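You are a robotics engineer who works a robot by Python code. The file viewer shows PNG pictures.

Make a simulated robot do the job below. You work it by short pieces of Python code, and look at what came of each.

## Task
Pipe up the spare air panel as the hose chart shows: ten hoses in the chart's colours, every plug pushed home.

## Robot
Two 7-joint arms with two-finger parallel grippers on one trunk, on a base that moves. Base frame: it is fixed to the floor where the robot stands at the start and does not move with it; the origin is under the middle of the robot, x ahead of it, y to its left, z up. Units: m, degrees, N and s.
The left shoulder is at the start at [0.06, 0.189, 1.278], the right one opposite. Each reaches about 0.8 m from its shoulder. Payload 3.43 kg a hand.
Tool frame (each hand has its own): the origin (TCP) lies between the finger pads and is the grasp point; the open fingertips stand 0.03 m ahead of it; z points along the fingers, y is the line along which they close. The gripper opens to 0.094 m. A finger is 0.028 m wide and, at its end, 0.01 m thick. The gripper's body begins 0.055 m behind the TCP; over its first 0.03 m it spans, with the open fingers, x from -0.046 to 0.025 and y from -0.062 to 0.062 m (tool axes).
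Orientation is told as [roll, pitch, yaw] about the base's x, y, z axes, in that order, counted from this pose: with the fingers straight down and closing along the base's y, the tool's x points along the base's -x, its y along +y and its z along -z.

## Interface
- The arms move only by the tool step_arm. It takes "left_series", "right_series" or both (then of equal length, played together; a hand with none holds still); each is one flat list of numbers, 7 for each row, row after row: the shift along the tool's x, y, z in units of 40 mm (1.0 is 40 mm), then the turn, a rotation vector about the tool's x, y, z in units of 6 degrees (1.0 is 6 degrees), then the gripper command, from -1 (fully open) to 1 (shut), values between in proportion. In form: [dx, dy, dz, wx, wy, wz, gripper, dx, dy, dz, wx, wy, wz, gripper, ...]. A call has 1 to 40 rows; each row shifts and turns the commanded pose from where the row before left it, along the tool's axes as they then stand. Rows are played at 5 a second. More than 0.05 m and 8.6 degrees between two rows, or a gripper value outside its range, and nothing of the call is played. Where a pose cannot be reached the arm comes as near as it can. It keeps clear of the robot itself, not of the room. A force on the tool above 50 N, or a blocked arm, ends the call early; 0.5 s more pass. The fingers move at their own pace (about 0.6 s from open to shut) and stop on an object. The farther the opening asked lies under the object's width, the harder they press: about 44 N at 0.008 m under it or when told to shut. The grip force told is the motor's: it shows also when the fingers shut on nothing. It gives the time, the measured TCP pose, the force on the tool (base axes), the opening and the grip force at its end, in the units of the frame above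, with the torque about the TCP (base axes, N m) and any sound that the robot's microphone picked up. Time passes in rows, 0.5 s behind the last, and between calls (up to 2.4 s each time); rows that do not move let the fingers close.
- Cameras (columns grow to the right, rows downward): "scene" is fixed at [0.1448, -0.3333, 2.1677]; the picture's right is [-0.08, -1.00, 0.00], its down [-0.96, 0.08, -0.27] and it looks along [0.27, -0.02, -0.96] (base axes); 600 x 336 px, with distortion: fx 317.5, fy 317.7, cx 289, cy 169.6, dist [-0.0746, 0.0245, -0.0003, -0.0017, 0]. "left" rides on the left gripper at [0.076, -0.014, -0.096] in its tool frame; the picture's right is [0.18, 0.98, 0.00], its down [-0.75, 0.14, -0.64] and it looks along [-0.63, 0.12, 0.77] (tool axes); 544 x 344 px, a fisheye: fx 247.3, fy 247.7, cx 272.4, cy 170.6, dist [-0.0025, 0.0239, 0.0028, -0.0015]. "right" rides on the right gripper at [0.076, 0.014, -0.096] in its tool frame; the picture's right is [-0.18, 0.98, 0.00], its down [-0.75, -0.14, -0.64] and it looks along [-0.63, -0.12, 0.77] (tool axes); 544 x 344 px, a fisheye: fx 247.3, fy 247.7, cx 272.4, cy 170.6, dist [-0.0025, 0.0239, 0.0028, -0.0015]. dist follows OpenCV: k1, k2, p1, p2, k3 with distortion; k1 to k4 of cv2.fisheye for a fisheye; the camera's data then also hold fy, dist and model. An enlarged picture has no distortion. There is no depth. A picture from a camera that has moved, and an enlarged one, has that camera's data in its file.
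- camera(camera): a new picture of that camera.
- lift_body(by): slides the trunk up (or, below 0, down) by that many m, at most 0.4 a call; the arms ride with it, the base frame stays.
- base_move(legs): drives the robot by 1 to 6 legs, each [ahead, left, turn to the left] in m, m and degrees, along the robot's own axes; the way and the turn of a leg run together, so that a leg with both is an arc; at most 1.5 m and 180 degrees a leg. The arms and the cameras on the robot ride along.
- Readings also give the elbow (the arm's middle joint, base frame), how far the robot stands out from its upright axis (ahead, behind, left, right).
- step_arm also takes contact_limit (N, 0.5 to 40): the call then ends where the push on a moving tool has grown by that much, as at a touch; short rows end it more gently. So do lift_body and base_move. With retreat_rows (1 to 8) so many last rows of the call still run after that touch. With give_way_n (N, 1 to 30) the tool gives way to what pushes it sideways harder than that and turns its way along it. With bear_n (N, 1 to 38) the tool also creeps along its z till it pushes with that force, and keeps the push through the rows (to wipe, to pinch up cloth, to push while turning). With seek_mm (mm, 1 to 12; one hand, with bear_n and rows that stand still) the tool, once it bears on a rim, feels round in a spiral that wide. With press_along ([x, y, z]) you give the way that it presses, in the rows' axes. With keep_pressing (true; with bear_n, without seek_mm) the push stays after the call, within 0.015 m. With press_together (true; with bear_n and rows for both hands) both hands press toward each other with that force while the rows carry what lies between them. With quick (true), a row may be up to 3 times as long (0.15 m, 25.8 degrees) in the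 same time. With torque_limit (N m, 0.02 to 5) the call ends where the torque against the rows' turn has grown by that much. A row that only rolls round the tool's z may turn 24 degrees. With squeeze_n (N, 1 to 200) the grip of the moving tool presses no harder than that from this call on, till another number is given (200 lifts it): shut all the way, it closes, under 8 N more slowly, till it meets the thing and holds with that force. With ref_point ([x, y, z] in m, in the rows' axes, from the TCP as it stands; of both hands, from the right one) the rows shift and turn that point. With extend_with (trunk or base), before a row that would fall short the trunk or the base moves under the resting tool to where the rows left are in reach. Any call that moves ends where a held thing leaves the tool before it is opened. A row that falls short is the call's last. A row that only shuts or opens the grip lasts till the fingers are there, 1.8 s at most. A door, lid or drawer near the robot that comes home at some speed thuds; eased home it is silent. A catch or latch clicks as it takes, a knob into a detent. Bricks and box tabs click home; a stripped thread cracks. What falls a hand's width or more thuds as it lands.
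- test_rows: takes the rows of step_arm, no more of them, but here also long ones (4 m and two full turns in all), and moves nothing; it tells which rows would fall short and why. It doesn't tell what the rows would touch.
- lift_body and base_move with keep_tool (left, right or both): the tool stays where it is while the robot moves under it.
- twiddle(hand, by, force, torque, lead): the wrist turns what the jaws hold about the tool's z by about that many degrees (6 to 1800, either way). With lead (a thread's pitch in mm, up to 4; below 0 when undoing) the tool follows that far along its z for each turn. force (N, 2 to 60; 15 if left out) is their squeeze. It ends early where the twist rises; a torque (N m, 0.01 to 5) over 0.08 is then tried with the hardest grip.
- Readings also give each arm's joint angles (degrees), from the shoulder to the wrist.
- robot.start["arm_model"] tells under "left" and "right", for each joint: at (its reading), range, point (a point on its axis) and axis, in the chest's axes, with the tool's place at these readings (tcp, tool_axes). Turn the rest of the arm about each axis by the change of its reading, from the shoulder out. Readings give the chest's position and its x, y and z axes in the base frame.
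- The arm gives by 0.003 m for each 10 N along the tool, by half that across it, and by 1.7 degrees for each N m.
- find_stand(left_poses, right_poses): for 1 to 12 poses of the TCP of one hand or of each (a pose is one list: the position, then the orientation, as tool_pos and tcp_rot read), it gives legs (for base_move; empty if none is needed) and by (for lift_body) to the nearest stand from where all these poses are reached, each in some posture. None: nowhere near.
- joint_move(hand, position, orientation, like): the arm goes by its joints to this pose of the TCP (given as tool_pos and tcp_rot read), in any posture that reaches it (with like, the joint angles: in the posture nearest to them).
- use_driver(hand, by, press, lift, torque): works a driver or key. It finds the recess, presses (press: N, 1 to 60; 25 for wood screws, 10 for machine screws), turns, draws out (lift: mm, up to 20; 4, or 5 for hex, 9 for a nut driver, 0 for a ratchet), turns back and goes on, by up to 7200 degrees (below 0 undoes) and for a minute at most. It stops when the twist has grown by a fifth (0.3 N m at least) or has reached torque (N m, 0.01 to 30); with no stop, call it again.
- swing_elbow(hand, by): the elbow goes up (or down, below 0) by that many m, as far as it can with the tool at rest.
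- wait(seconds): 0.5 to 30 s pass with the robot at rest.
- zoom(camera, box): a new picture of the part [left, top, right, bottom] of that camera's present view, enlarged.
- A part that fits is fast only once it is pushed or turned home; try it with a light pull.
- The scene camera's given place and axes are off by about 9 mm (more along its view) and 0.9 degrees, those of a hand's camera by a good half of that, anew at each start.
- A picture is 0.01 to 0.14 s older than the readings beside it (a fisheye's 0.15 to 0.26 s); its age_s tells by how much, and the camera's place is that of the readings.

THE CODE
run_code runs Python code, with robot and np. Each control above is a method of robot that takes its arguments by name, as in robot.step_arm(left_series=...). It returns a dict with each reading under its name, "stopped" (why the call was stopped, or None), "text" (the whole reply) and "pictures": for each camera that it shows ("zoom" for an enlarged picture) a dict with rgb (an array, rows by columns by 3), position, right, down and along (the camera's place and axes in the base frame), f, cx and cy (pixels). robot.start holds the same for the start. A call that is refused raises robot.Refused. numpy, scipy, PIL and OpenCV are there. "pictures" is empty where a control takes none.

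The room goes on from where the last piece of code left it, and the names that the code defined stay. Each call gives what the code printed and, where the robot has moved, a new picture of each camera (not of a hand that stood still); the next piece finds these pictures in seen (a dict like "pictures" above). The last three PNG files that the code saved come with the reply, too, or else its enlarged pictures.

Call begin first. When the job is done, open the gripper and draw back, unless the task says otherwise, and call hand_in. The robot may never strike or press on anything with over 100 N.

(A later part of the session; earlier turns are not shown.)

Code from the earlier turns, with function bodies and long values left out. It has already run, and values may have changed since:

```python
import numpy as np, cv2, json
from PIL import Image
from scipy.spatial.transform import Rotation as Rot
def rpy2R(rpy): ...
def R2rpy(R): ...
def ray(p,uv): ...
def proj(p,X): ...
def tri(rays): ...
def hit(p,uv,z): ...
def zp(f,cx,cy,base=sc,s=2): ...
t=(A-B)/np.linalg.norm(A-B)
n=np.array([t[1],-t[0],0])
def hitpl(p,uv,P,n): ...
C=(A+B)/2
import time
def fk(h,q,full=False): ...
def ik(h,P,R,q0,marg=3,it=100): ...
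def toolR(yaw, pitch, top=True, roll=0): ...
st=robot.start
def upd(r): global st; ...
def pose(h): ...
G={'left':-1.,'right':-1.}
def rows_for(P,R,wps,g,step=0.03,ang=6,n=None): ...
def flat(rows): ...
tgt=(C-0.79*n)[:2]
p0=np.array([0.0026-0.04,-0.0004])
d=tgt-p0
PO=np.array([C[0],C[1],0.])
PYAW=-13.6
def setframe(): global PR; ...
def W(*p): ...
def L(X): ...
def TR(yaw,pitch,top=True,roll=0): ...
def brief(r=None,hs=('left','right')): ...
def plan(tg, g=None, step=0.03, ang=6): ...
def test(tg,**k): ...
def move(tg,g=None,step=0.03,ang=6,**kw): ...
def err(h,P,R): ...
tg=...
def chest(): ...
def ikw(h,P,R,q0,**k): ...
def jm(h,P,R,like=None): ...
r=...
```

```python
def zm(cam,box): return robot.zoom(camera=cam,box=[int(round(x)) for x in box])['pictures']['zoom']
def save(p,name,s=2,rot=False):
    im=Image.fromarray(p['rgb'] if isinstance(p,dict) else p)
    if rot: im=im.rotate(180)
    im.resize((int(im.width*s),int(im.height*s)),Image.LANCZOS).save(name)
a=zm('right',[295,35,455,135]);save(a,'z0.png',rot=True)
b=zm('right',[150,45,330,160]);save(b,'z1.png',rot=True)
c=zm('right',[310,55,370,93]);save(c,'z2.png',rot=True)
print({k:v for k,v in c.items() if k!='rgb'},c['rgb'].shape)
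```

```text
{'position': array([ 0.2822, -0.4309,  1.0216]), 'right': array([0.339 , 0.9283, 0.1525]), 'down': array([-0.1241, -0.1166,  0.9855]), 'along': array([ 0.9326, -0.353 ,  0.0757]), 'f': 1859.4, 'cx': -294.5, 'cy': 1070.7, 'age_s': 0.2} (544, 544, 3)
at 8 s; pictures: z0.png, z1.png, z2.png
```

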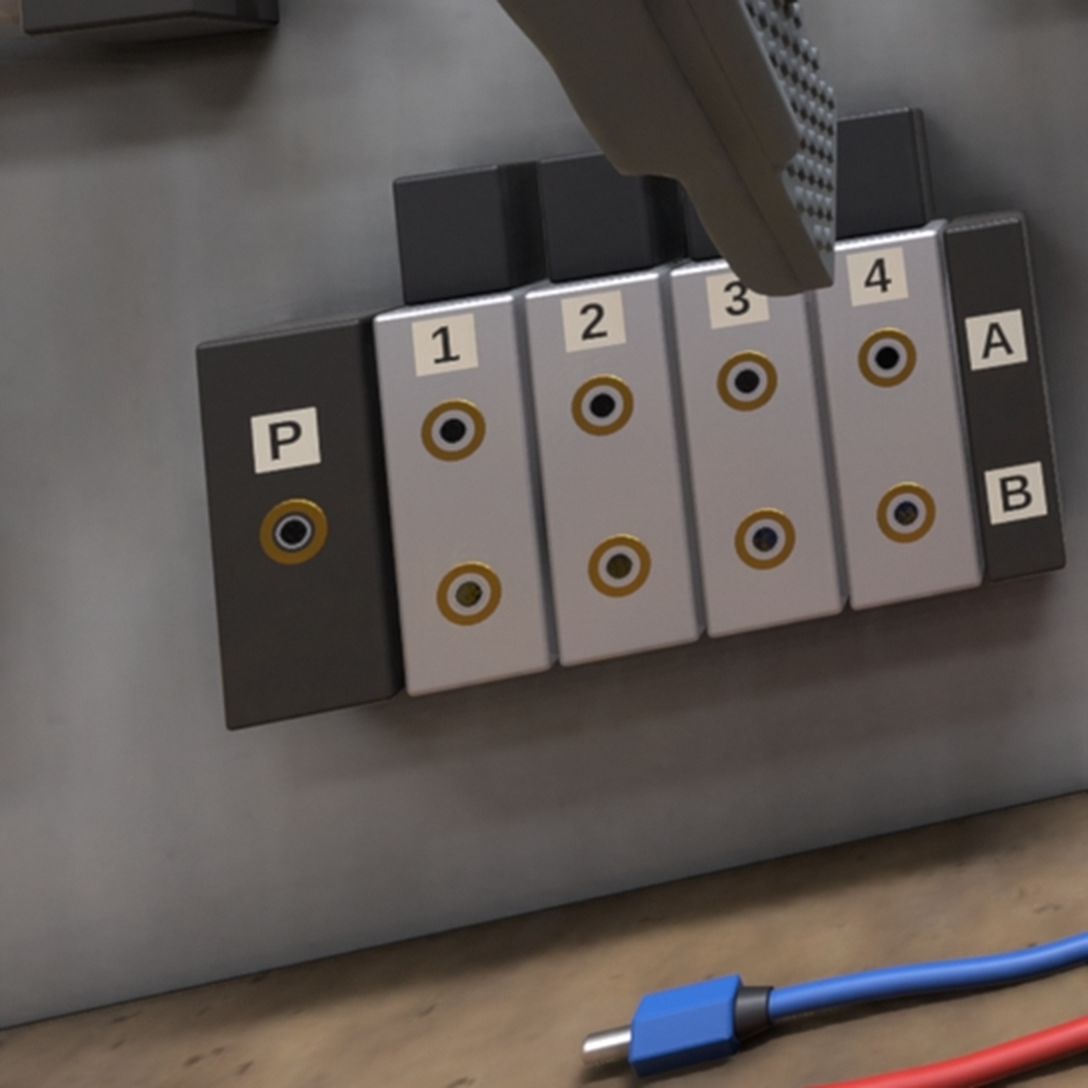

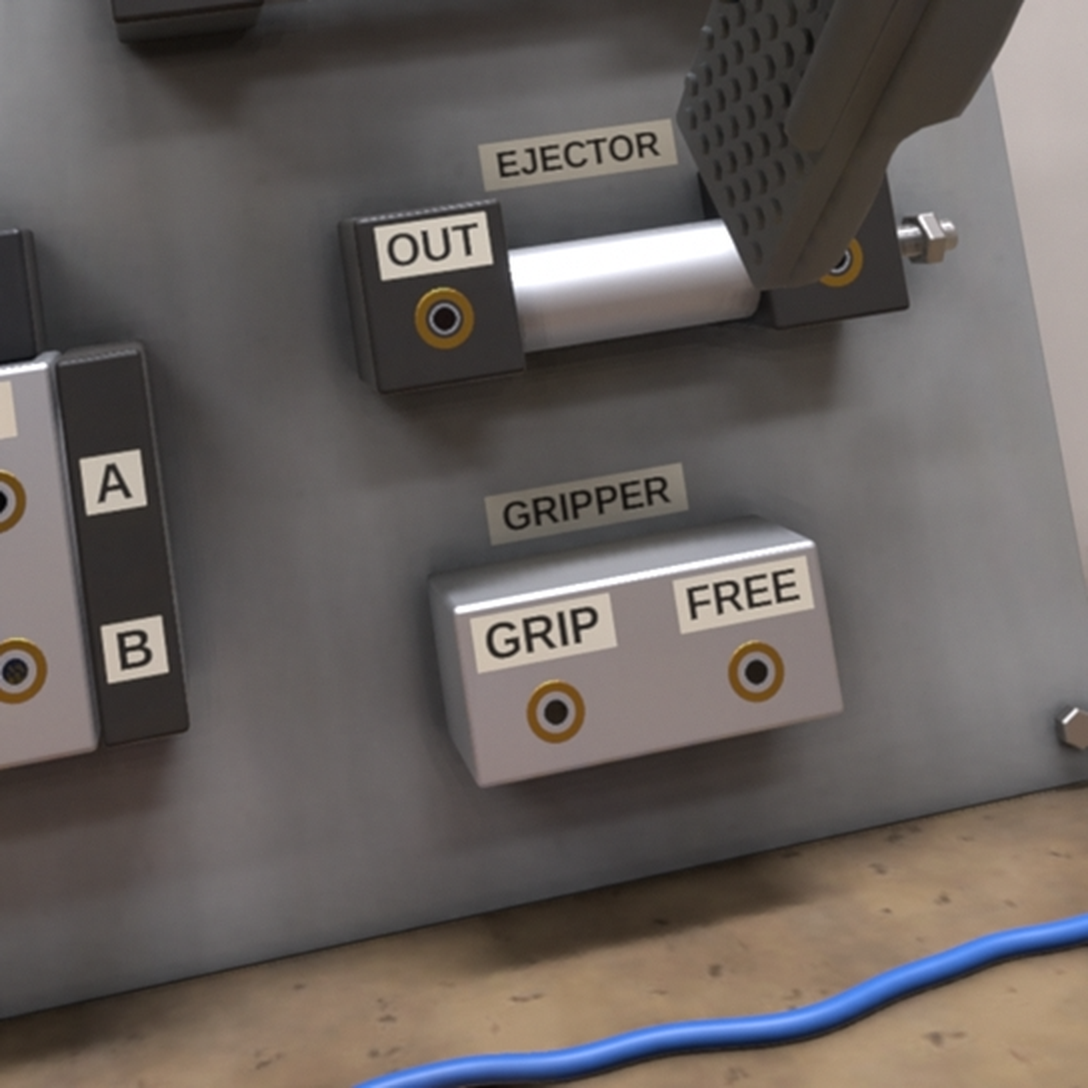

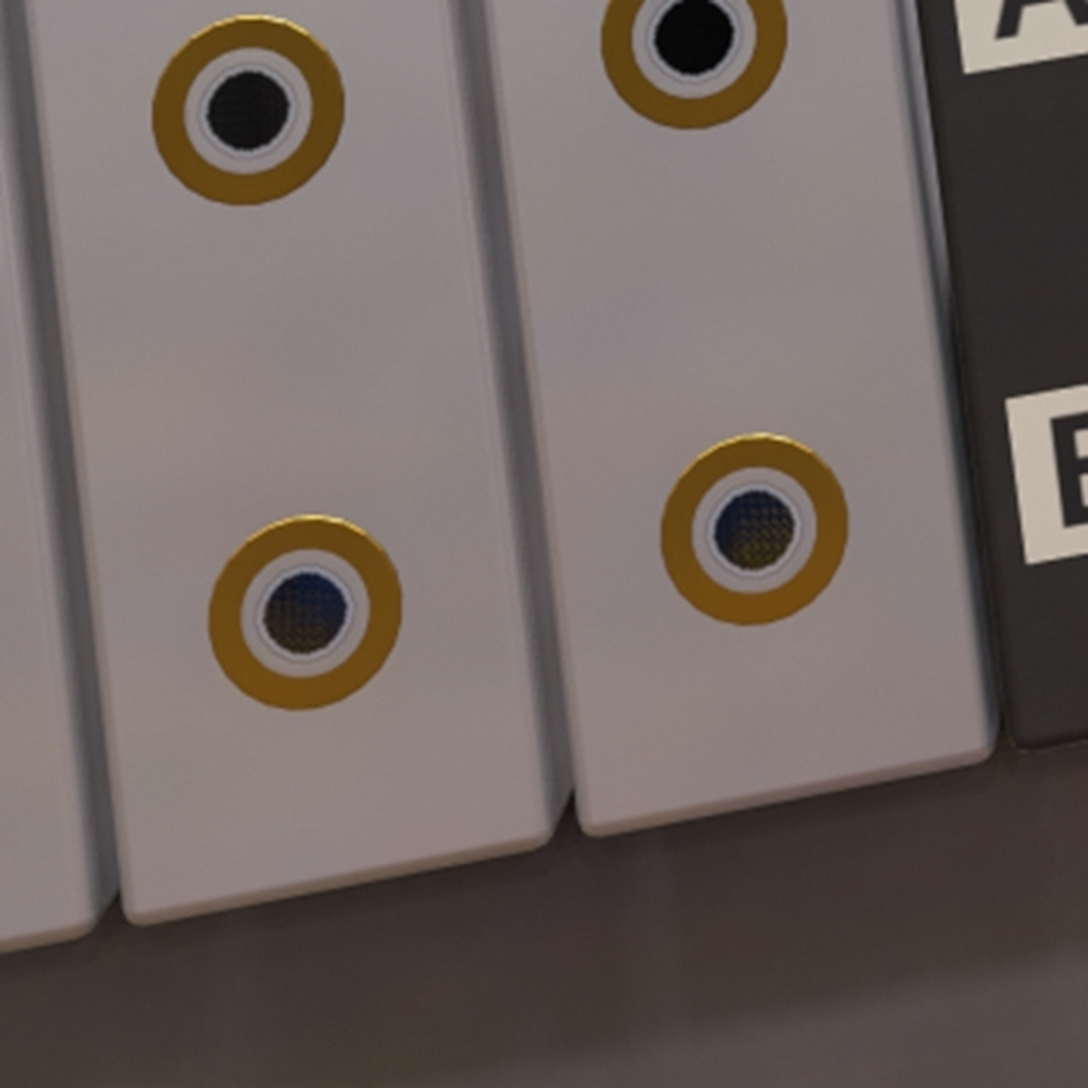

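```python
def rings(p,minr=6):
    hsv=cv2.cvtColor(cv2.GaussianBlur(p['rgb'],(3,3),0),cv2.COLOR_RGB2HSV)
    m=((hsv[...,0]>=12)&(hsv[...,0]<=30)&(hsv[...,1]>130)&(hsv[...,2]>45)).astype(np.uint8)
    cs,hi=cv2.findContours(m,cv2.RETR_CCOMP,cv2.CHAIN_APPROX_NONE);out=[]
    for i,c in enumerate(cs):
        if hi[0][i][3]>=0 or hi[0][i][2]<0 or len(c)<20: continue
        (x,y),(a,b),an=cv2.fitEllipse(c)
        if min(a,b)<2*minr or not 0.95<cv2.contourArea(c)/(np.pi*a*b/4)<1.03: continue
        j=hi[0][i][2];ch=[]
        while j>=0: ch.append(cs[j]);j=hi[0][j][0]
        ci=max(ch,key=cv2.contourArea)
        if len(ci)<10: continue
        (x2,y2),(a2,b2),_=cv2.fitEllipse(ci)
        if not 0.45<max(a2,b2)/max(a,b)<0.8 or np.hypot(x-x2,y-y2)>0.08*max(a,b): continue
        out.append(((x+x2)/2,(y+y2)/2,a,b,a2,b2))
    return out
OBS=[]
def observe(h,pix,half=22):
    res=[]
    for nm,uv in pix.items():
        u,v=uv
        if not(half<u<544-half and half<v<344-half): continue
        p=zm(h,[u-half,v-half,u+half,v+half]);rs=rings(p)
        if not rs: continue
        full=robot_pic[h]
        o,d=ray(full,uv);e=proj(p,o+d)
        b=min(rs,key=lambda r:np.hypot(r[0]-e[0],r[1]-e[1]))
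        o2,d2=ray(p,b[:2])
        if np.degrees(np.arccos(min(1,d@d2)))>2.0: continue
        M=np.array([p['right'],p['down'],p['along']])
        dc=np.array([(b[0]-p['cx'])/p['f'],(b[1]-p['cy'])/p['f'],1]);dc/=np.linalg.norm(dc)
        OBS.append(dict(h=h,nm=nm,pos=np.array(p['position']),M=M,dc=dc,view=VIEW,tool=pose(h),base=st['robot x, y, heading']));res.append(nm)
    return res
robot_pic=dict(seen);VIEW=0
t0=time.time()
print(observe('right',{'FREE':(197,73),'GRIP':(233,65),'EOUT':(251,133),'UP':(203,216),'DOWN':(301,206),'4B':(330,72),'3B':(354,69),'2B':(379,67),'1B':(403,66),'4A':(335,101),'3A':(360,98),'2A':(385,95),'1A':(409,94),'P':(430,80),'ROUT':(497,82),'TEST':(514,82),'SHUT':(459,181),'OPEN':(529,166)},14))
print(observe('left',{'FREE':(45,46),'GRIP':(68,45),'EOUT':(59,105),'EIN':(19,104),'UP':(19,163),'DOWN':(80,171),'4B':(127,64),'3B':(149,65),'2B':(172,66),'1B':(196,68),'4A':(120,92),'3A':(142,93),'2A':(166,94),'1A':(190,96),'P':(220,87),'ROUT':(321,107),'TEST':(352,113),'SHUT':(229,202)},14))
print(time.time()-t0)
PORT={}
for nm in sorted(set(o['nm'] for o in OBS)):
    rs=[(o['pos'],o['M'].T@o['dc']) for o in OBS if o['nm']==nm]
    if len(rs)>1: X,e=tri(rs);PORT[nm]=X;print(nm,L(X),np.round(e,4))
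save(zm('left',[430,80,530,130]),'z0.png',s=1)
```

```text
['FREE', 'GRIP', 'EOUT', 'UP', 'DOWN', '4B', '3B', '2B', '1B', '4A', '3A', '2A', '1A', 'P', 'ROUT', 'TEST', 'SHUT', 'OPEN']
['FREE', 'GRIP', 'EOUT', 'EIN', 'UP', 'DOWN', '4B', '3B', '2B', '1B', '4A', '3A', '2A', '1A', 'P', 'ROUT', 'TEST', 'SHUT']
24.717440128326416
1A [-0.0394  0.0435  0.9626] [0.0018 0.0018]
1B [-0.04    0.0437  0.9187] [0.0018 0.0018]
2A [-0.0391  0.0042  0.9624] [0.0015 0.0015]
2B [-0.0397  0.0045  0.9185] [0.0016 0.0016]
3A [-0.0389 -0.035   0.9623] [0.0013 0.0013]
3B [-0.0394 -0.0348  0.9183] [0.0014 0.0014]
4A [-0.0387 -0.0743  0.9621] [0.0011 0.0011]
4B [-0.0392 -0.074   0.9182] [0.0012 0.0012]
DOWN [-0.0367 -0.1444  1.1045] [0.0006 0.0006]
EOUT [-0.0382 -0.2019  0.991 ] [0.0004 0.0004]
FREE [-0.0404 -0.2727  0.8811] [0.0004 0.0004]
GRIP [-0.0399 -0.2148  0.881 ] [0.0006 0.0006]
P [-0.0401  0.0858  0.9433] [0.002 0.002]
ROUT [-0.0422  0.2341  0.9491] [0.0027 0.0027]
SHUT [-0.0382  0.1221  1.1057] [0.0022 0.0022]
TEST [-0.0432  0.2825  0.9495] [0.003 0.003]
UP [-0.0363 -0.3016  1.1036] [0.0003 0.0003]
at 8 s; pictures: z0.png
```

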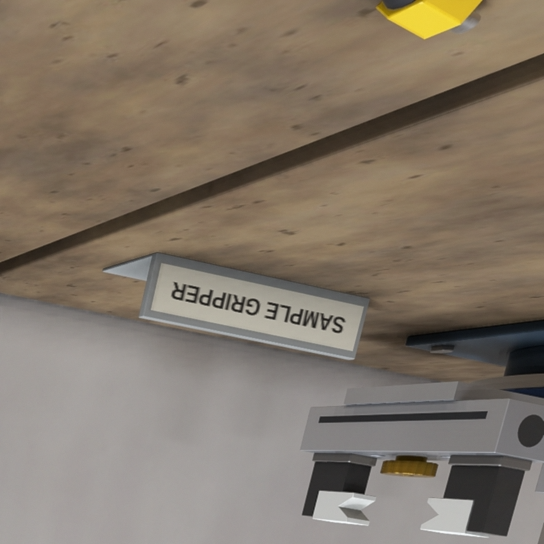

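```python
PORT['OPEN']=W(-0.040,0.2975,1.106);PORT['EIN']=W(-0.038,-0.319,0.991);PORT['SW']=W(-0.038,-0.016,1.105)
def autoobs(h,names=None,maxn=12):
    global VIEW
    VIEW+=1
    robot_pic[h]=robot.camera(camera=h)['pictures'][h];p=robot_pic[h];pix={}
    order=names or ['OPEN','TEST','SHUT','P','1B','4A','SW','DOWN','UP','GRIP','EIN','ROUT','FREE','EOUT','1A','4B','2A','3B','2B','3A']
    for nm in order:
        uv=proj(p,PORT[nm])
        if 25<uv[0]<519 and 20<uv[1]<225 and len(pix)<maxn: pix[nm]=uv
    res=[]
    for nm,uv in pix.items():
        dist=np.linalg.norm(PORT[nm]-p['position'])
        res+=observe(h,{nm:uv},max(14,int(247*0.02/dist)))
    return res
def rolled(R,a): return R@Rot.from_euler('z',a,degrees=True).as_matrix()
for k,(yl,yr,z,x,rl,rr,pitch) in enumerate([(0.20,-0.20,1.10,-0.20,0,0,35),(0.20,-0.20,1.05,-0.22,45,-45,20),(0.17,-0.17,1.05,-0.22,90,-90,10)]):
    tg={'left':[(W(x,yl,z),rolled(TR(0,pitch,False),rl))],'right':[(W(x,yr,z),rolled(TR(0,pitch,False),rr))]}
    tx=test(tg)['text'];print(tx)
    if 'short' in tx and 'would fall' in tx: break
    move(tg);upd(robot.wait(seconds=0.5));brief();print(err('left',*tg['left'][0]),err('right',*tg['right'][0]))
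    print(autoobs('left'),autoobs('right'))
```

```text
every row is in reach
left L [-0.1993  0.201   1.0992] rot [0.1, -55.0, -13.7] F [ 0.5 -0.1 -0.2] w 0.0941 gf 0.1 q [  3.  37.  18. 107.  -3. -37.   1.]
right L [-0.2006 -0.1987  1.1031] rot [0.0, -54.8, -13.5] F [-0.3 -0.9  0.5] w 0.0939 gf 0.1 q [  0.  36.  21. 104.  -2. -35.   1.]
{'left_mean force': [-0.15, 0.01, -0.05], 'right_mean force': [-0.15, 0.31, -0.09]}
(array([ 0.7,  1. , -0.8]), array([ 0.06, -0.  , -0.02])) (array([-0.6,  1.3,  3.1]), array([-0. ,  0.2,  0.1]))
['TEST', 'SHUT', 'P', '4A', 'SW', 'DOWN', 'ROUT', '1A', '2A', '3A'] ['SHUT', '4A', 'SW', 'DOWN', 'EIN', 'EOUT', '1A', '2A', '3A']
every row is in reach
left L [-0.2215  0.1983  1.051 ] rot [62.5, -42.0, -84.7] F [ 0.  -0.2 -0.4] w 0.0941 gf 0.0 q [  3.  47.  29. 104.  -3. -70. -45.]
right L [-0.2201 -0.1998  1.0487] rot [-63.2, -41.6, 58.0] F [-0.1 -0.2 -1. ] w 0.0939 gf 0.1 q [  1.  47.  30. 101.  -2. -69. -45.]
{'left_mean force': [-0.07, 0.03, -0.07], 'right_mean force': [-0.18, 0.06, -0.05]}
(array([-1.5, -1.7,  1. ]), array([-0.4 ,  0.07, -0.16])) (array([-0.1,  0.2, -1.3]), array([-0.14, -0.3 ,  0.19]))
['OPEN', 'SHUT', 'P', '1B', '4A', 'SW', 'GRIP', 'FREE', '4B'] ['TEST', 'P', '1B', '4A', 'SW', 'DOWN', 'UP', 'ROUT', 'EOUT', '1A', '4B', '2A']
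every row is in reach
left L [-0.2202  0.1698  1.0494] rot [79.9, 0.4, -103.4] F [-0.2  0.7  0.3] w 0.0941 gf 0.0 q [ -2.  52.  32.  98.   3. -83. -90.]
right L [-0.22   -0.1702  1.0482] rot [-79.9, 0.3, 76.4] F [-0.9 -1.   0.4] w 0.0939 gf 0.0 q [ -4.  52.  34.  96.   4. -82. -90.]
{'left_mean force': [0.13, -0.37, 0.03], 'right_mean force': [0.09, -0.1, 0.22]}
(array([-0.2, -0.2, -0.6]), array([0.4, 0.1, 0.2])) (array([-0. , -0.2, -1.8]), array([-0.3,  0.1, -0. ]))
['SHUT', 'P', '4A', 'SW', '1A', '4B', '2A', '3B', '3A'] ['P', '4A', 'SW', 'EOUT', '1A', '2A', '3A']
at 16 s; pictures: scene, right, left, 138_zoom.png, 139_zoom.png, 140_zoom.png
```

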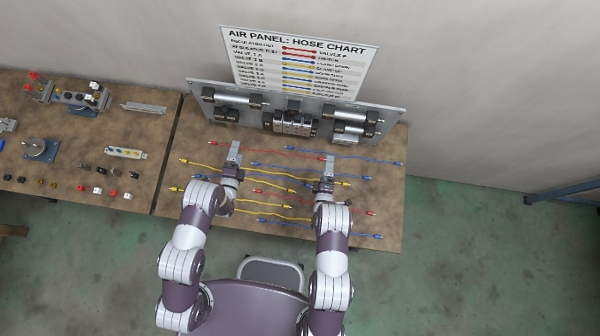

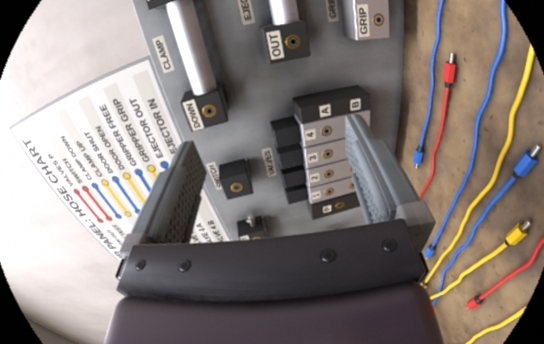

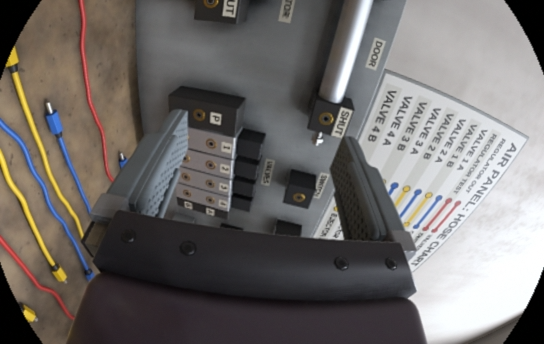

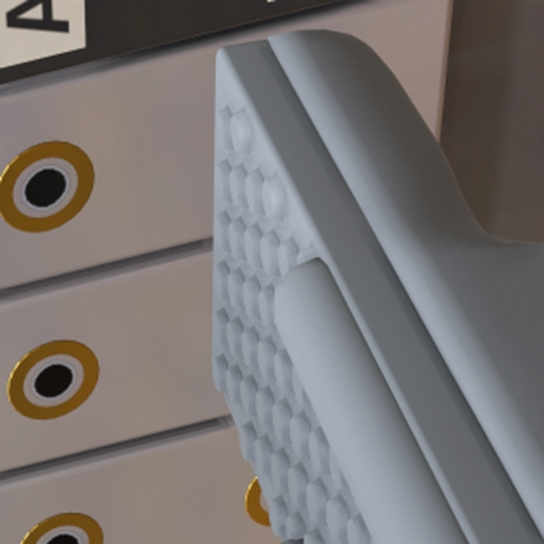

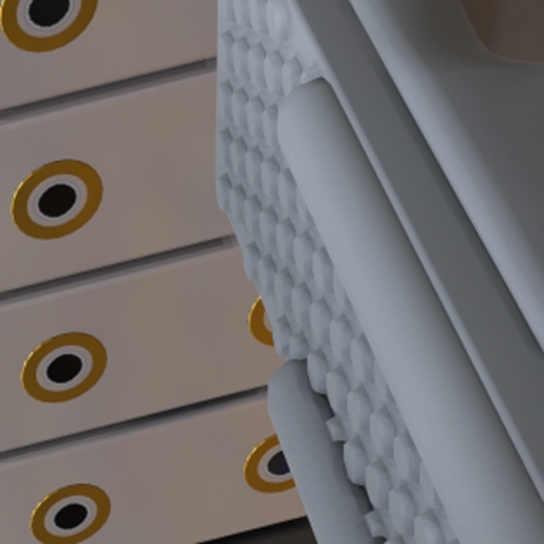

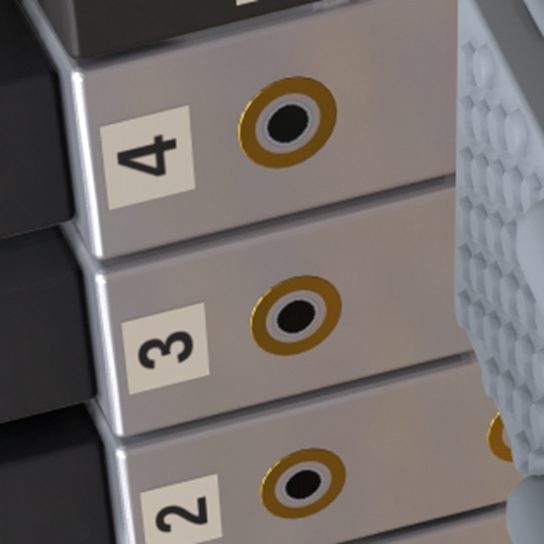

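```python
def look(tg,obs=True):
    tx=test(tg)['text'];print(tx)
    if 'would fall' in tx: return False
    move(tg);upd(robot.wait(seconds=0.5));brief()
    if obs: print([autoobs(h) for h in tg])
    return True
look({'left':[(W(-0.22,0.19,1.05),rolled(TR(0,10,False),0)),(W(-0.22,0.19,1.03),rolled(TR(-15,10,False),-80))],'right':[(W(-0.22,-0.19,1.05),rolled(TR(0,10,False),0)),(W(-0.22,-0.19,1.03),rolled(TR(15,10,False),80))]})
look({'left':[(W(-0.18,0.14,1.08),rolled(TR(10,10,False),-160))],'right':[(W(-0.18,-0.14,1.08),rolled(TR(-10,10,False),160))]})
look({'left':[(W(-0.13,0.10,1.00),TR(10,20,True))],'right':[(W(-0.13,-0.10,1.00),TR(-10,20,True))]})
save(robot_pic['left'],'z0.png');save(robot_pic['right'],'z1.png')
```

```text
every row is in reach
left L [-0.2188  0.1916  1.0295] rot [-80.1, -9.8, 59.9] F [ 0.4 -0.5  0. ] w 0.0941 gf 0.1 q [ 11.  58.  32.  92. -25. -82.  79.]
right L [-0.2198 -0.1893  1.0294] rot [80.1, -9.7, -86.9] F [ 0.8 -0.4  0.1] w 0.0939 gf 0.1 q [  8.  58.  31.  91. -24. -81.  80.]
{'left_mean force': [0.21, 0.24, 0.07], 'right_mean force': [-0.19, -0.41, -0.02]}
[['OPEN', 'TEST', 'SHUT', 'ROUT'], ['DOWN', 'UP', 'GRIP', 'EIN', 'EOUT']]
every row is in reach
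left L [-0.1812  0.1386  1.0806] rot [-62.2, 67.7, 112.1] F [-0.1  0.4 -0.1] w 0.0941 gf 0.1 q [-12.  51.  29.  92.  24. -72. 157.]
right L [-0.1796 -0.1411  1.0806] rot [62.7, 67.6, -138.9] F [-0.4 -0.6  0.3] w 0.0939 gf 0.1 q [-14.  52.  28.  91.  24. -71. 156.]
{'left_mean force': [-0.48, -0.14, -0.18], 'right_mean force': [-0.04, -0.28, 0.07]}
[['TEST', 'GRIP', 'ROUT', '4B'], ['P', '1B', 'GRIP', 'FREE', '1A']]
every row is in reach
left L [-0.1282  0.1007  1.0021] rot [0.2, 70.5, 176.7] F [0.7 1.  0.1] w 0.0941 gf 0.1 q [-16.  68.  21.  72.  32. -54. 170.]
right L [-0.1307 -0.1018  0.9988] rot [0.1, 69.9, 156.3] F [ 0.1  0.3 -0.9] w 0.0939 gf 0.0 q [-18.  68.  21.  71.  32. -53. 169.]
{'left_mean force': [-0.28, 0.26, -0.1], 'right_mean force': [0.26, -0.16, -0.03]}
[['TEST'], ['P', '1B', 'ROUT', 'FREE']]
at 29 s; pictures: scene, right, left, z0.png, z1.png
```

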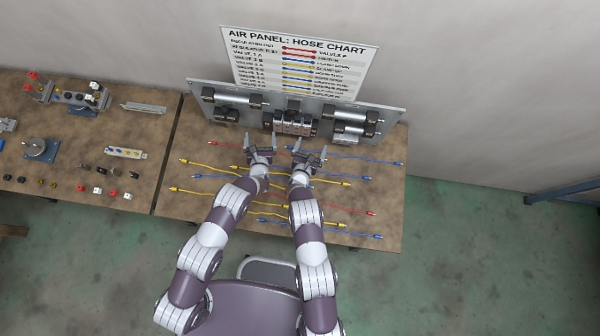

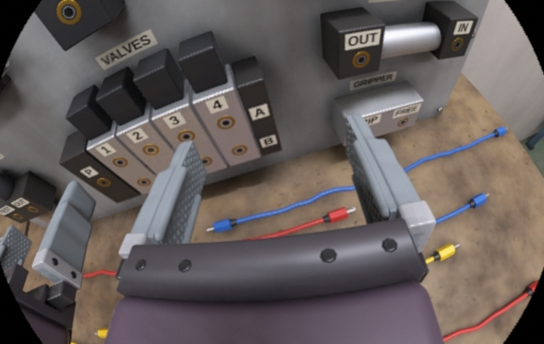

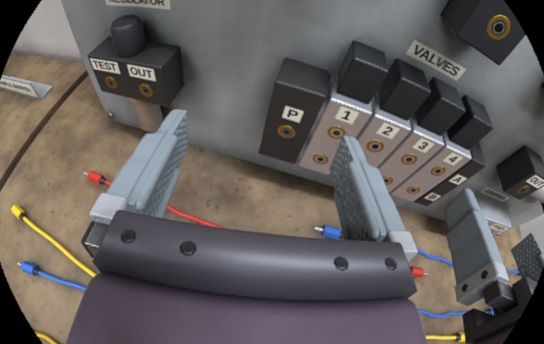

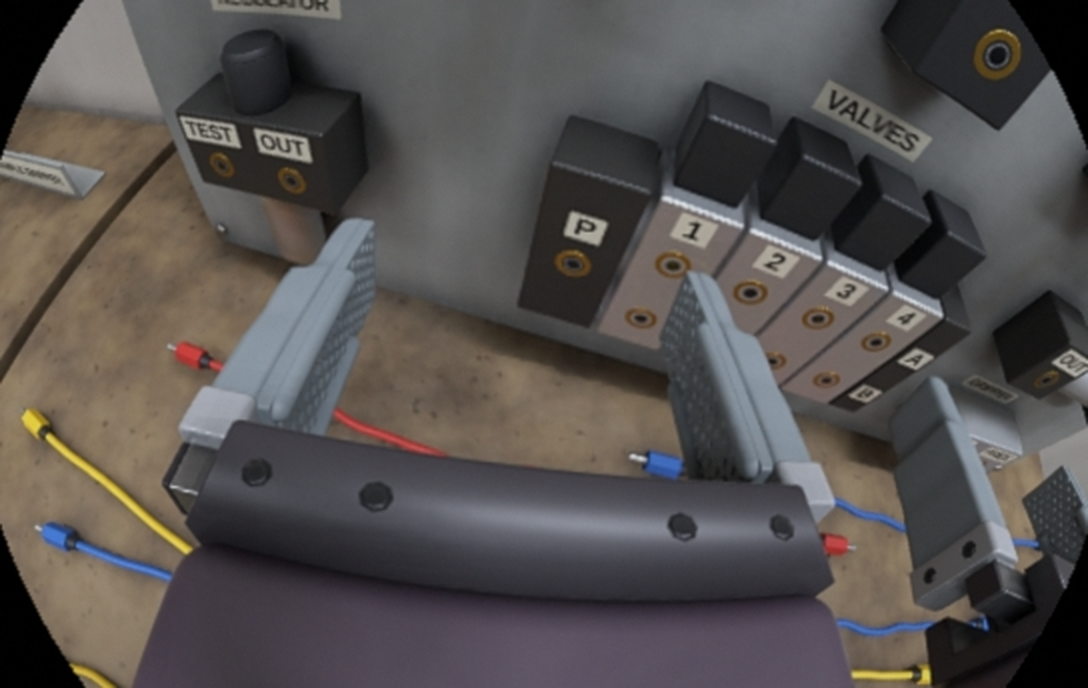

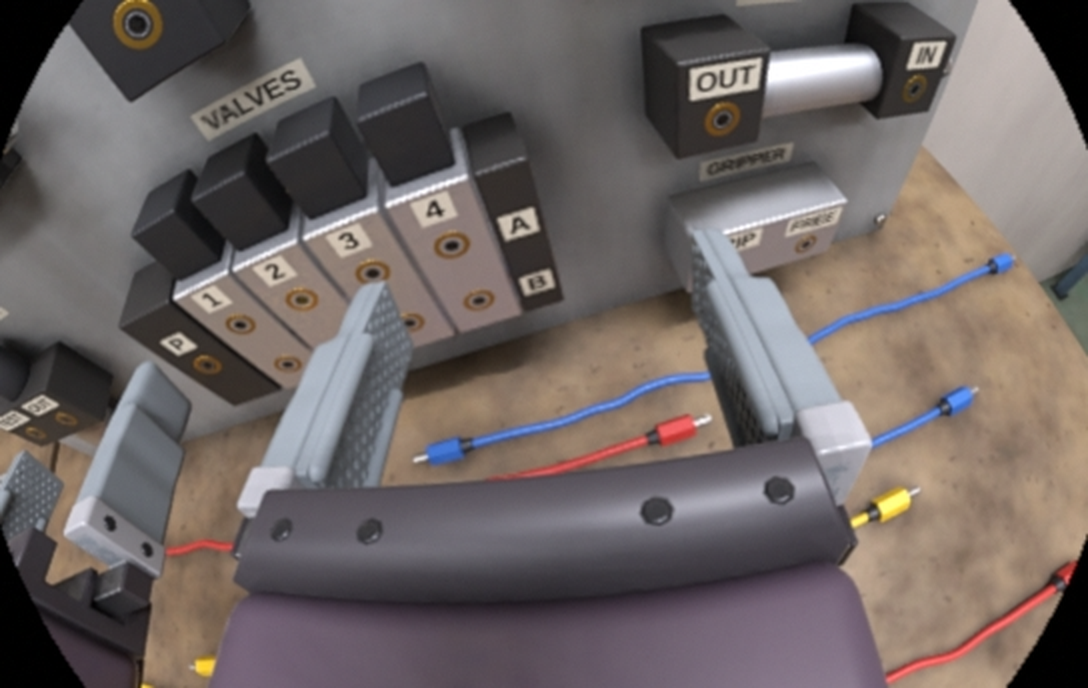

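```python
def rings(p,minr=6):
    img=cv2.GaussianBlur(p['rgb'],(5,5),0);hsv=cv2.cvtColor(img,cv2.COLOR_RGB2HSV)
    best=[]
    for sth in (130,110,90,70):
        m=((hsv[...,0]>=10)&(hsv[...,0]<=32)&(hsv[...,1]>sth)&(hsv[...,2]>35)).astype(np.uint8)
        m=cv2.morphologyEx(m,cv2.MORPH_CLOSE,np.ones((5,5),np.uint8))
        cs,hi=cv2.findContours(m,cv2.RETR_CCOMP,cv2.CHAIN_APPROX_NONE)
        for i,c in enumerate(cs):
            if hi[0][i][3]>=0 or hi[0][i][2]<0 or len(c)<20: continue
            (x,y),(a,b),an=cv2.fitEllipse(c)
            if min(a,b)<2*minr or not 0.96<cv2.contourArea(c)/(np.pi*a*b/4)<1.02: continue
            j=hi[0][i][2];ch=[]
            while j>=0: ch.append(cs[j]);j=hi[0][j][0]
            ci=max(ch,key=cv2.contourArea)
            if len(ci)<10: continue
            (x2,y2),(a2,b2),_=cv2.fitEllipse(ci)
            if not 0.45<max(a2,b2)/max(a,b)<0.8 or np.hypot(x-x2,y-y2)>0.05*max(a,b): continue
            if all(np.hypot(x-r[0],y-r[1])>10 for r in best): best.append(((x+x2)/2,(y+y2)/2,a,b,a2,b2))
    return best
from scipy.optimize import least_squares
CAL={'left':np.zeros(6),'right':np.zeros(6)}
def bundle(obs,sp=0.0004,sr=0.15):
    names=sorted(set(o['nm'] for o in obs));keys=sorted(set((o['h'],tuple(np.round(o['pos'],4))) for o in obs))
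    ki=np.array([keys.index((o['h'],tuple(np.round(o['pos'],4)))) for o in obs]);ni=np.array([names.index(o['nm']) for o in obs]);hi=np.array([o['h']=='right' for o in obs]).astype(int)
    pos=np.array([o['pos'] for o in obs]);M=np.array([o['M'] for o in obs]);dc=np.array([o['dc'] for o in obs])
    def res(x):
        cal=x[:12].reshape(2,6);X=x[12:12+3*len(names)].reshape(-1,3);v=x[12+3*len(names):].reshape(-1,6)
        c=cal[hi]+v[ki]
        d=np.einsum('nij,nj->ni',M,X[ni]-pos)-c[:,:3]
        d=Rot.from_rotvec(-c[:,3:]).apply(d);d/=np.linalg.norm(d,axis=1)[:,None]
        return np.r_[((d-dc)/0.0005).ravel(),(v/np.r_[[sp]*3,[np.radians(sr)]*3]).ravel(),(cal/np.r_[[0.005]*3,[0.01]*3]).ravel()]
    x0=np.r_[CAL['left'],CAL['right'],np.concatenate([PORT[k] for k in names]),np.zeros(6*len(keys))]
    s=least_squares(res,x0,loss='soft_l1',x_scale=0.001);x=s.x
    cov=np.linalg.inv(s.jac.T@s.jac);sd=np.sqrt(np.diag(cov))
    print('rms mrad',np.sqrt(np.mean(res(x)[:3*len(obs)]**2))*0.5,'max',np.abs(res(x)[:3*len(obs)]).max()*0.5)
    v=x[12+3*len(names):].reshape(-1,6);print('view sd',v[:,:3].std()*1000,np.degrees(v[:,3:].std()),len(keys))
    CAL['left']=x[:6];CAL['right']=x[6:12];print(CAL,sd[:12])
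    for i,k in enumerate(names): PORT[k]=x[12+3*i:15+3*i];print(k,L(PORT[k]),sd[12+3*i:15+3*i]*1000)
def fix(p,h):
    q=dict(p);M=np.array([p['right'],p['down'],p['along']]);c=CAL[h]
    q['position']=np.array(p['position'])+M.T@c[:3];M2=(M.T@Rot.from_rotvec(c[3:]).as_matrix()).T
    q['right'],q['down'],q['along']=M2;return q
bundle(OBS)
def autoobs(h,names=None,maxn=12):
    global VIEW
    VIEW+=1
    robot_pic[h]=robot.camera(camera=h)['pictures'][h];p=fix(robot_pic[h],h);pix={}
    order=names or ['OPEN','TEST','SHUT','P','1B','4A','SW','DOWN','UP','GRIP','EIN','ROUT','FREE','EOUT','1A','4B','2A','3B','2B','3A']
    for nm in order:
        uv=proj(p,PORT[nm])
        if 25<uv[0]<519 and 20<uv[1]<225 and len(pix)<maxn: pix[nm]=uv
    res=[]
    for nm,uv in pix.items():
        dist=np.linalg.norm(PORT[nm]-p['position'])
        res+=observe(h,{nm:uv},max(14,int(247*0.02/dist)))
    return res
print(autoobs('left'),autoobs('right'))
```

```text
rms mrad 0.08144031210610876 max 0.46035768762976714
view sd 0.29281373085043405 0.09406975050350802 14
{'left': array([ 0.0061, -0.0021, -0.0061,  0.0012, -0.0016,  0.0014]), 'right': array([ 0.0013, -0.0043, -0.0085,  0.0026, -0.0016, -0.0031])} [0.0004 0.0009 0.0012 0.0018 0.0015 0.0017 0.0003 0.0009 0.0012 0.0018 0.0015 0.0017]
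1A [-0.0396  0.0472  0.9559] [1.2546 0.4434 0.5091]
1B [-0.0395  0.0472  0.9109] [1.2561 0.4604 0.532 ]
2A [-0.0394  0.0072  0.9559] [1.2541 0.4333 0.5047]
2B [-0.0394  0.0072  0.9109] [1.3243 0.4754 0.5514]
3A [-0.0393 -0.0328  0.9558] [1.2578 0.4325 0.5094]
3B [-0.0392 -0.0328  0.9109] [1.2792 0.4752 0.542 ]
4A [-0.0392 -0.0728  0.9558] [1.2549 0.4314 0.5133]
4B [-0.0391 -0.0728  0.9108] [1.2622 0.4555 0.5361]
DOWN [-0.0389 -0.1429  1.1008] [1.2423 0.4682 0.5492]
EIN [-0.038  -0.3228  0.9856] [1.3606 0.8763 0.7077]
EOUT [-0.0385 -0.2028  0.9857] [1.2624 0.4853 0.5575]
FREE [-0.0384 -0.2776  0.8728] [1.3142 0.7098 0.7252]
GRIP [-0.0386 -0.2177  0.8728] [1.2866 0.5888 0.6667]
OPEN [-0.0411  0.3069  1.101 ] [1.3516 0.7191 0.6937]
P [-0.0396  0.0902  0.9359] [1.2499 0.4617 0.5259]
ROUT [-0.0402  0.2424  0.941 ] [1.288  0.5666 0.6338]
SHUT [-0.04    0.1272  1.101 ] [1.2132 0.5066 0.5262]
SW [-0.0395 -0.0129  1.1009] [1.2578 0.4756 0.5059]
TEST [-0.0404  0.2924  0.941 ] [1.3234 0.6477 0.6919]
UP [-0.038  -0.303   1.1007] [1.2988 0.6592 0.7104]
['TEST', 'P', '1B', '4A', 'SW', 'ROUT', '1A', '4B', '2A', '3A'] ['P', '1B', '4A', 'EIN', 'ROUT', 'FREE', 'EOUT', '1A', '4B', '2A']
at 29 s; pictures: 238_zoom.png, 239_zoom.png, 240_zoom.png
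```

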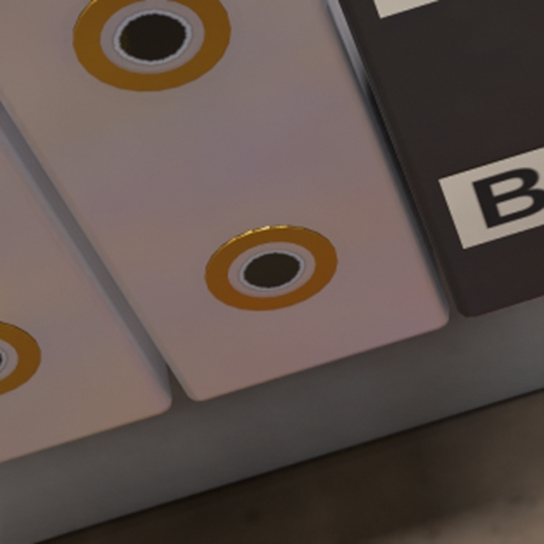

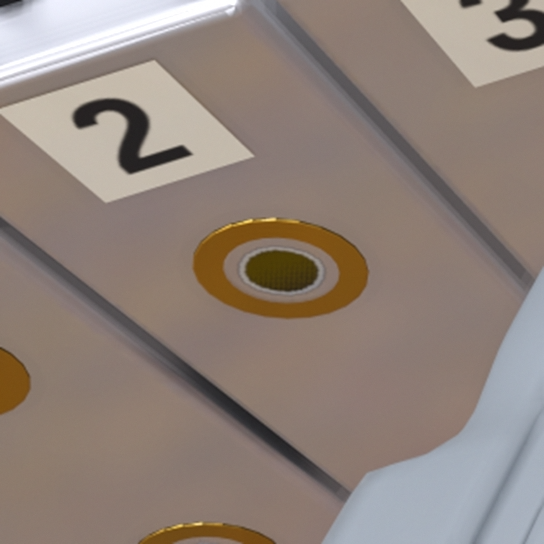

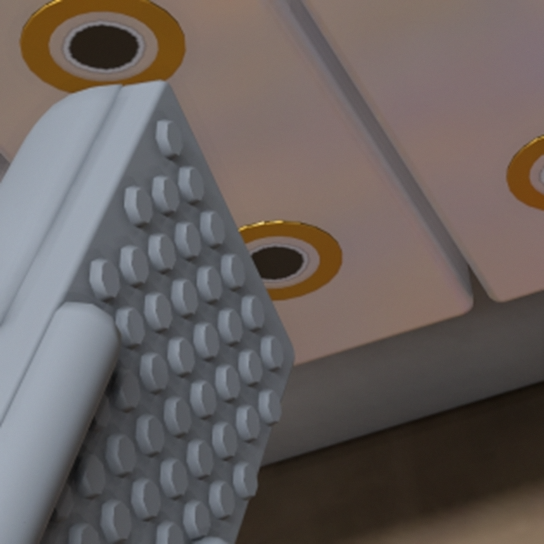

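```python
def refit_frame():
    global PO,PYAW
    X=np.array(list(PORT.values()));a=np.polyfit(X[:,1],X[:,0],1)
    PYAW=-np.degrees(np.arctan(a[0]));setframe()
    PO=np.array([PORT['SW'][0],PORT['SW'][1],0.]);m=np.mean([L(x)[0] for x in X]);PO=PO+PR@np.array([m,0,0]);print(PO,PYAW)
refit_frame()
ok=look({'left':[(W(-0.17,0.15,1.04),TR(25,30)),(W(-0.20,0.28,1.0),TR(65,35))],'right':[(W(-0.17,-0.15,1.04),TR(-25,30)),(W(-0.20,-0.28,1.0),TR(-65,35))]})
save(robot_pic['left'],'z0.png');save(robot_pic['right'],'z1.png');save(zm('scene',[190,100,400,220]),'z2.png')
```

```text
[ 0.6532 -0.3958  0.    ] -13.364679492932252
every row is in reach
left L [-0.2001  0.2782  0.9989] rot [-0.5, 54.8, -128.7] F [ 0.2  0.1 -0.3] w 0.0941 gf 0.1 q [ -9.  61.  19.  81.  90. -52. 156.]
right L [-0.1996 -0.2791  1.0004] rot [-0.2, 54.7, 101.7] F [0.8 0.5 0.2] w 0.0939 gf 0.1 q [ -8.  60.  18.  81.  86. -51. 155.]
{'left_mean force': [-0.13, 0.24, -0.04], 'right_mean force': [0.04, -0.05, 0.23]}
[['TEST', 'ROUT'], ['GRIP', 'EIN', 'FREE', 'EOUT']]
at 33 s; pictures: scene, right, left, z0.png, z1.png, z2.png
```

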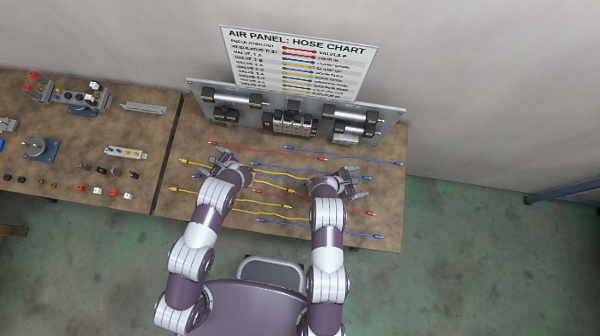

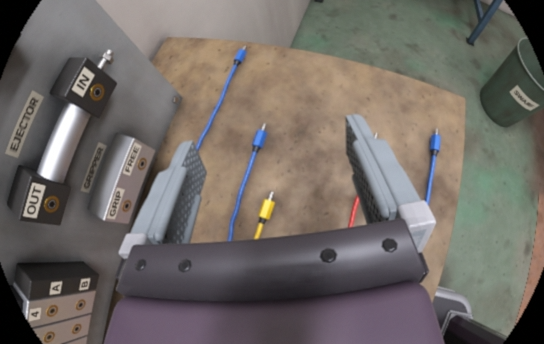

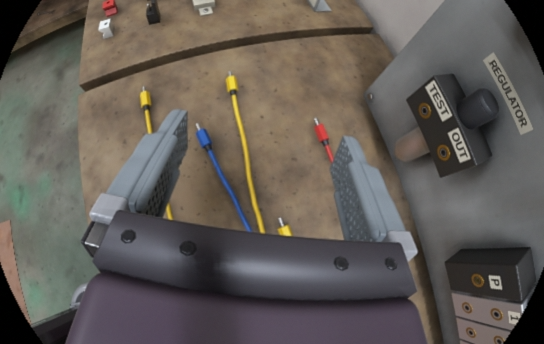

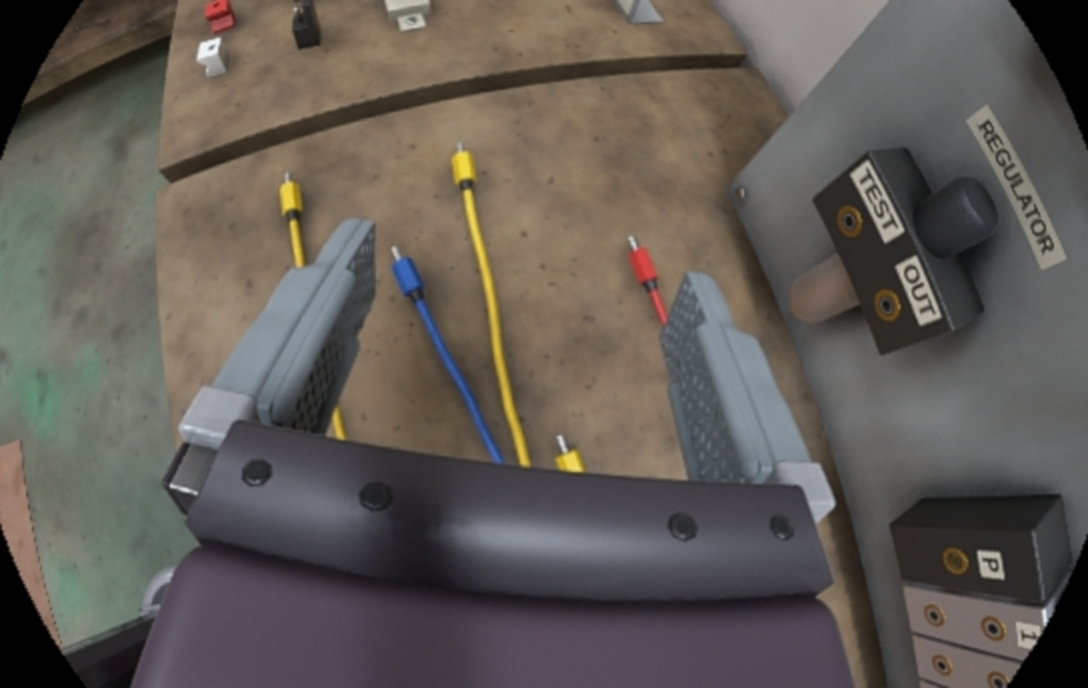

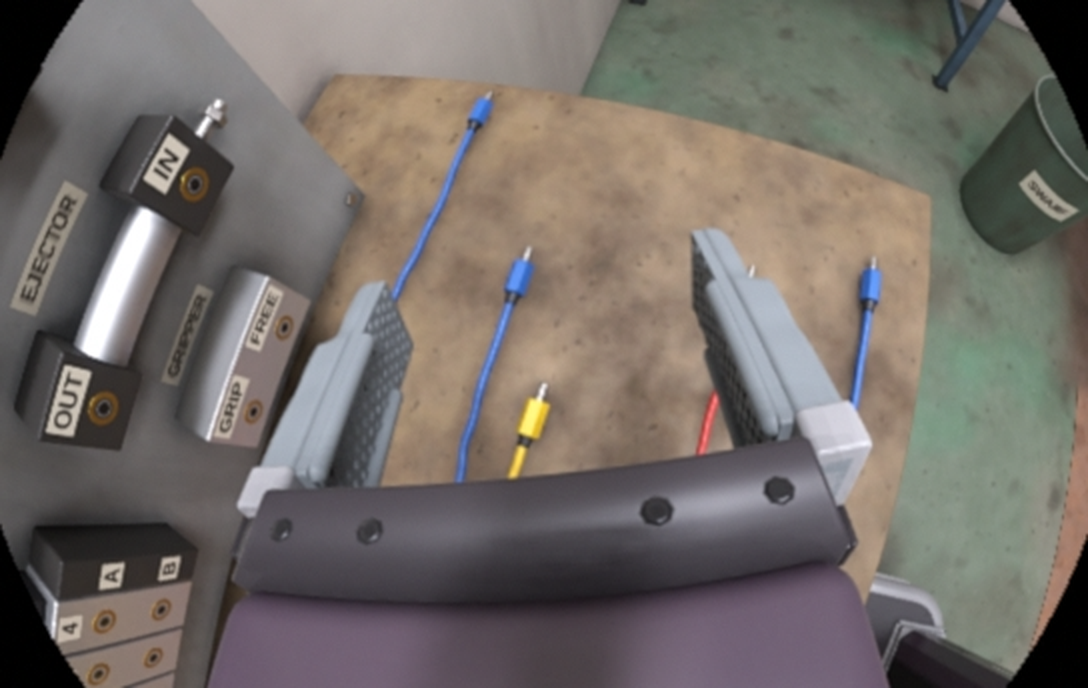

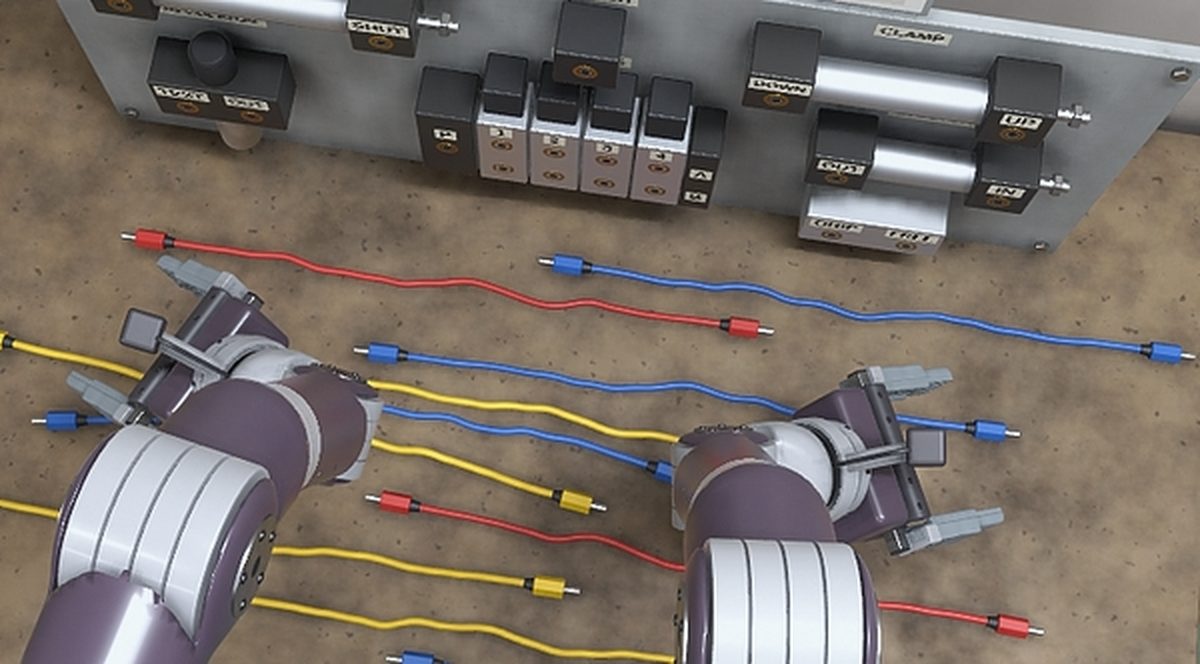

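```python
for h,nms in [('left',['P','1A','1B','2B']),('right',['4A','4B','3A','3B'])]:
    p=fix(robot_pic[h],h);print(observe(h,{k:proj(p,PORT[k]) for k in nms},15))
bundle(OBS);refit_frame()
for k in PORT: print(k,L(PORT[k]),end='; ')
A1=fix(zm('right',[240,115,280,165]),'right');save(A1,'z0.png')
A2=fix(zm('right',[140,130,230,220]),'right');save(A2,'z1.png')
A3=fix(zm('right',[320,105,420,205]),'right');save(A3,'z2.png')
PA=pose('right')
```

```text
['P', '1A', '1B']
['4A', '4B', '3B']
rms mrad 0.09160188114666525 max 0.42614768810789183
view sd 0.34762456558203664 0.09299237296363966 16
{'left': array([ 0.0063, -0.0033, -0.0042,  0.0012, -0.002 ,  0.0011]), 'right': array([ 0.0012, -0.0055, -0.0066,  0.0029, -0.0017, -0.0028])} [0.0004 0.0005 0.0005 0.0013 0.0013 0.0013 0.0003 0.0005 0.0005 0.0015 0.0012 0.0014]
1A [0.0021 0.0601 0.9551] [0.7148 0.2938 0.3854]
1B [0.0021 0.0601 0.9101] [0.727  0.3044 0.4223]
2A [0.002  0.0201 0.9551] [0.7104 0.2971 0.3848]
2B [0.0021 0.0201 0.9101] [0.8215 0.3492 0.4518]
3A [ 0.002  -0.0199  0.9551] [0.7098 0.3136 0.3907]
3B [ 0.0021 -0.0199  0.9101] [0.7289 0.3388 0.4323]
4A [ 0.002  -0.0599  0.9551] [0.6989 0.3195 0.3915]
4B [ 0.002  -0.0599  0.9101] [0.7101 0.3365 0.4271]
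DOWN [ 0.0019 -0.13    1.1   ] [0.7088 0.3759 0.3697]
EIN [ 0.0019 -0.3098  0.9849] [0.7582 0.6376 0.5325]
EOUT [ 0.002  -0.1899  0.985 ] [0.7025 0.4095 0.4171]
FREE [ 0.0019 -0.2648  0.872 ] [0.7568 0.5603 0.5947]
GRIP [ 0.0019 -0.2048  0.872 ] [0.7544 0.4797 0.5495]
OPEN [0.0015 0.3197 1.1002] [1.0237 0.5014 0.4947]
P [0.0021 0.1031 0.9352] [0.7307 0.2978 0.4075]
ROUT [0.0022 0.2551 0.9402] [0.8197 0.3522 0.4886]
SHUT [0.002  0.1401 1.1002] [0.7423 0.3534 0.3514]
SW [0.002  0.     1.1002] [0.7168 0.3509 0.3322]
TEST [0.0022 0.3051 0.9403] [0.8634 0.4118 0.529 ]
UP [ 0.0019 -0.29    1.0999] [0.7932 0.6025 0.507 ]
[ 0.6552 -0.3963  0.    ] -13.37164840764164
1A [0.0001 0.0601 0.9551]; 1B [0.0001 0.0601 0.9101]; 2A [0.     0.0201 0.9551]; 2B [0.0001 0.0201 0.9101]; 3A [ 0.     -0.0199  0.9551]; 3B [ 0.0001 -0.02    0.9101]; 4A [ 0.     -0.0599  0.9551]; 4B [ 0.     -0.0599  0.9101]; DOWN [-0.0001 -0.1301  1.1   ]; EOUT [-0.     -0.1899  0.985 ]; FREE [-0.0001 -0.2648  0.872 ]; GRIP [-0.     -0.2049  0.872 ]; P [0.0001 0.1031 0.9352]; ROUT [0.0001 0.2551 0.9402]; SHUT [-0.0001  0.1401  1.1002]; TEST [0.0001 0.3051 0.9403]; UP [-0.0001 -0.29    1.0999]; OPEN [-0.0005  0.3196  1.1002]; EIN [-0.     -0.3099  0.9849]; SW [0.     0.     1.1002];
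at 33 s; pictures: z0.png, z1.png, z2.png
```

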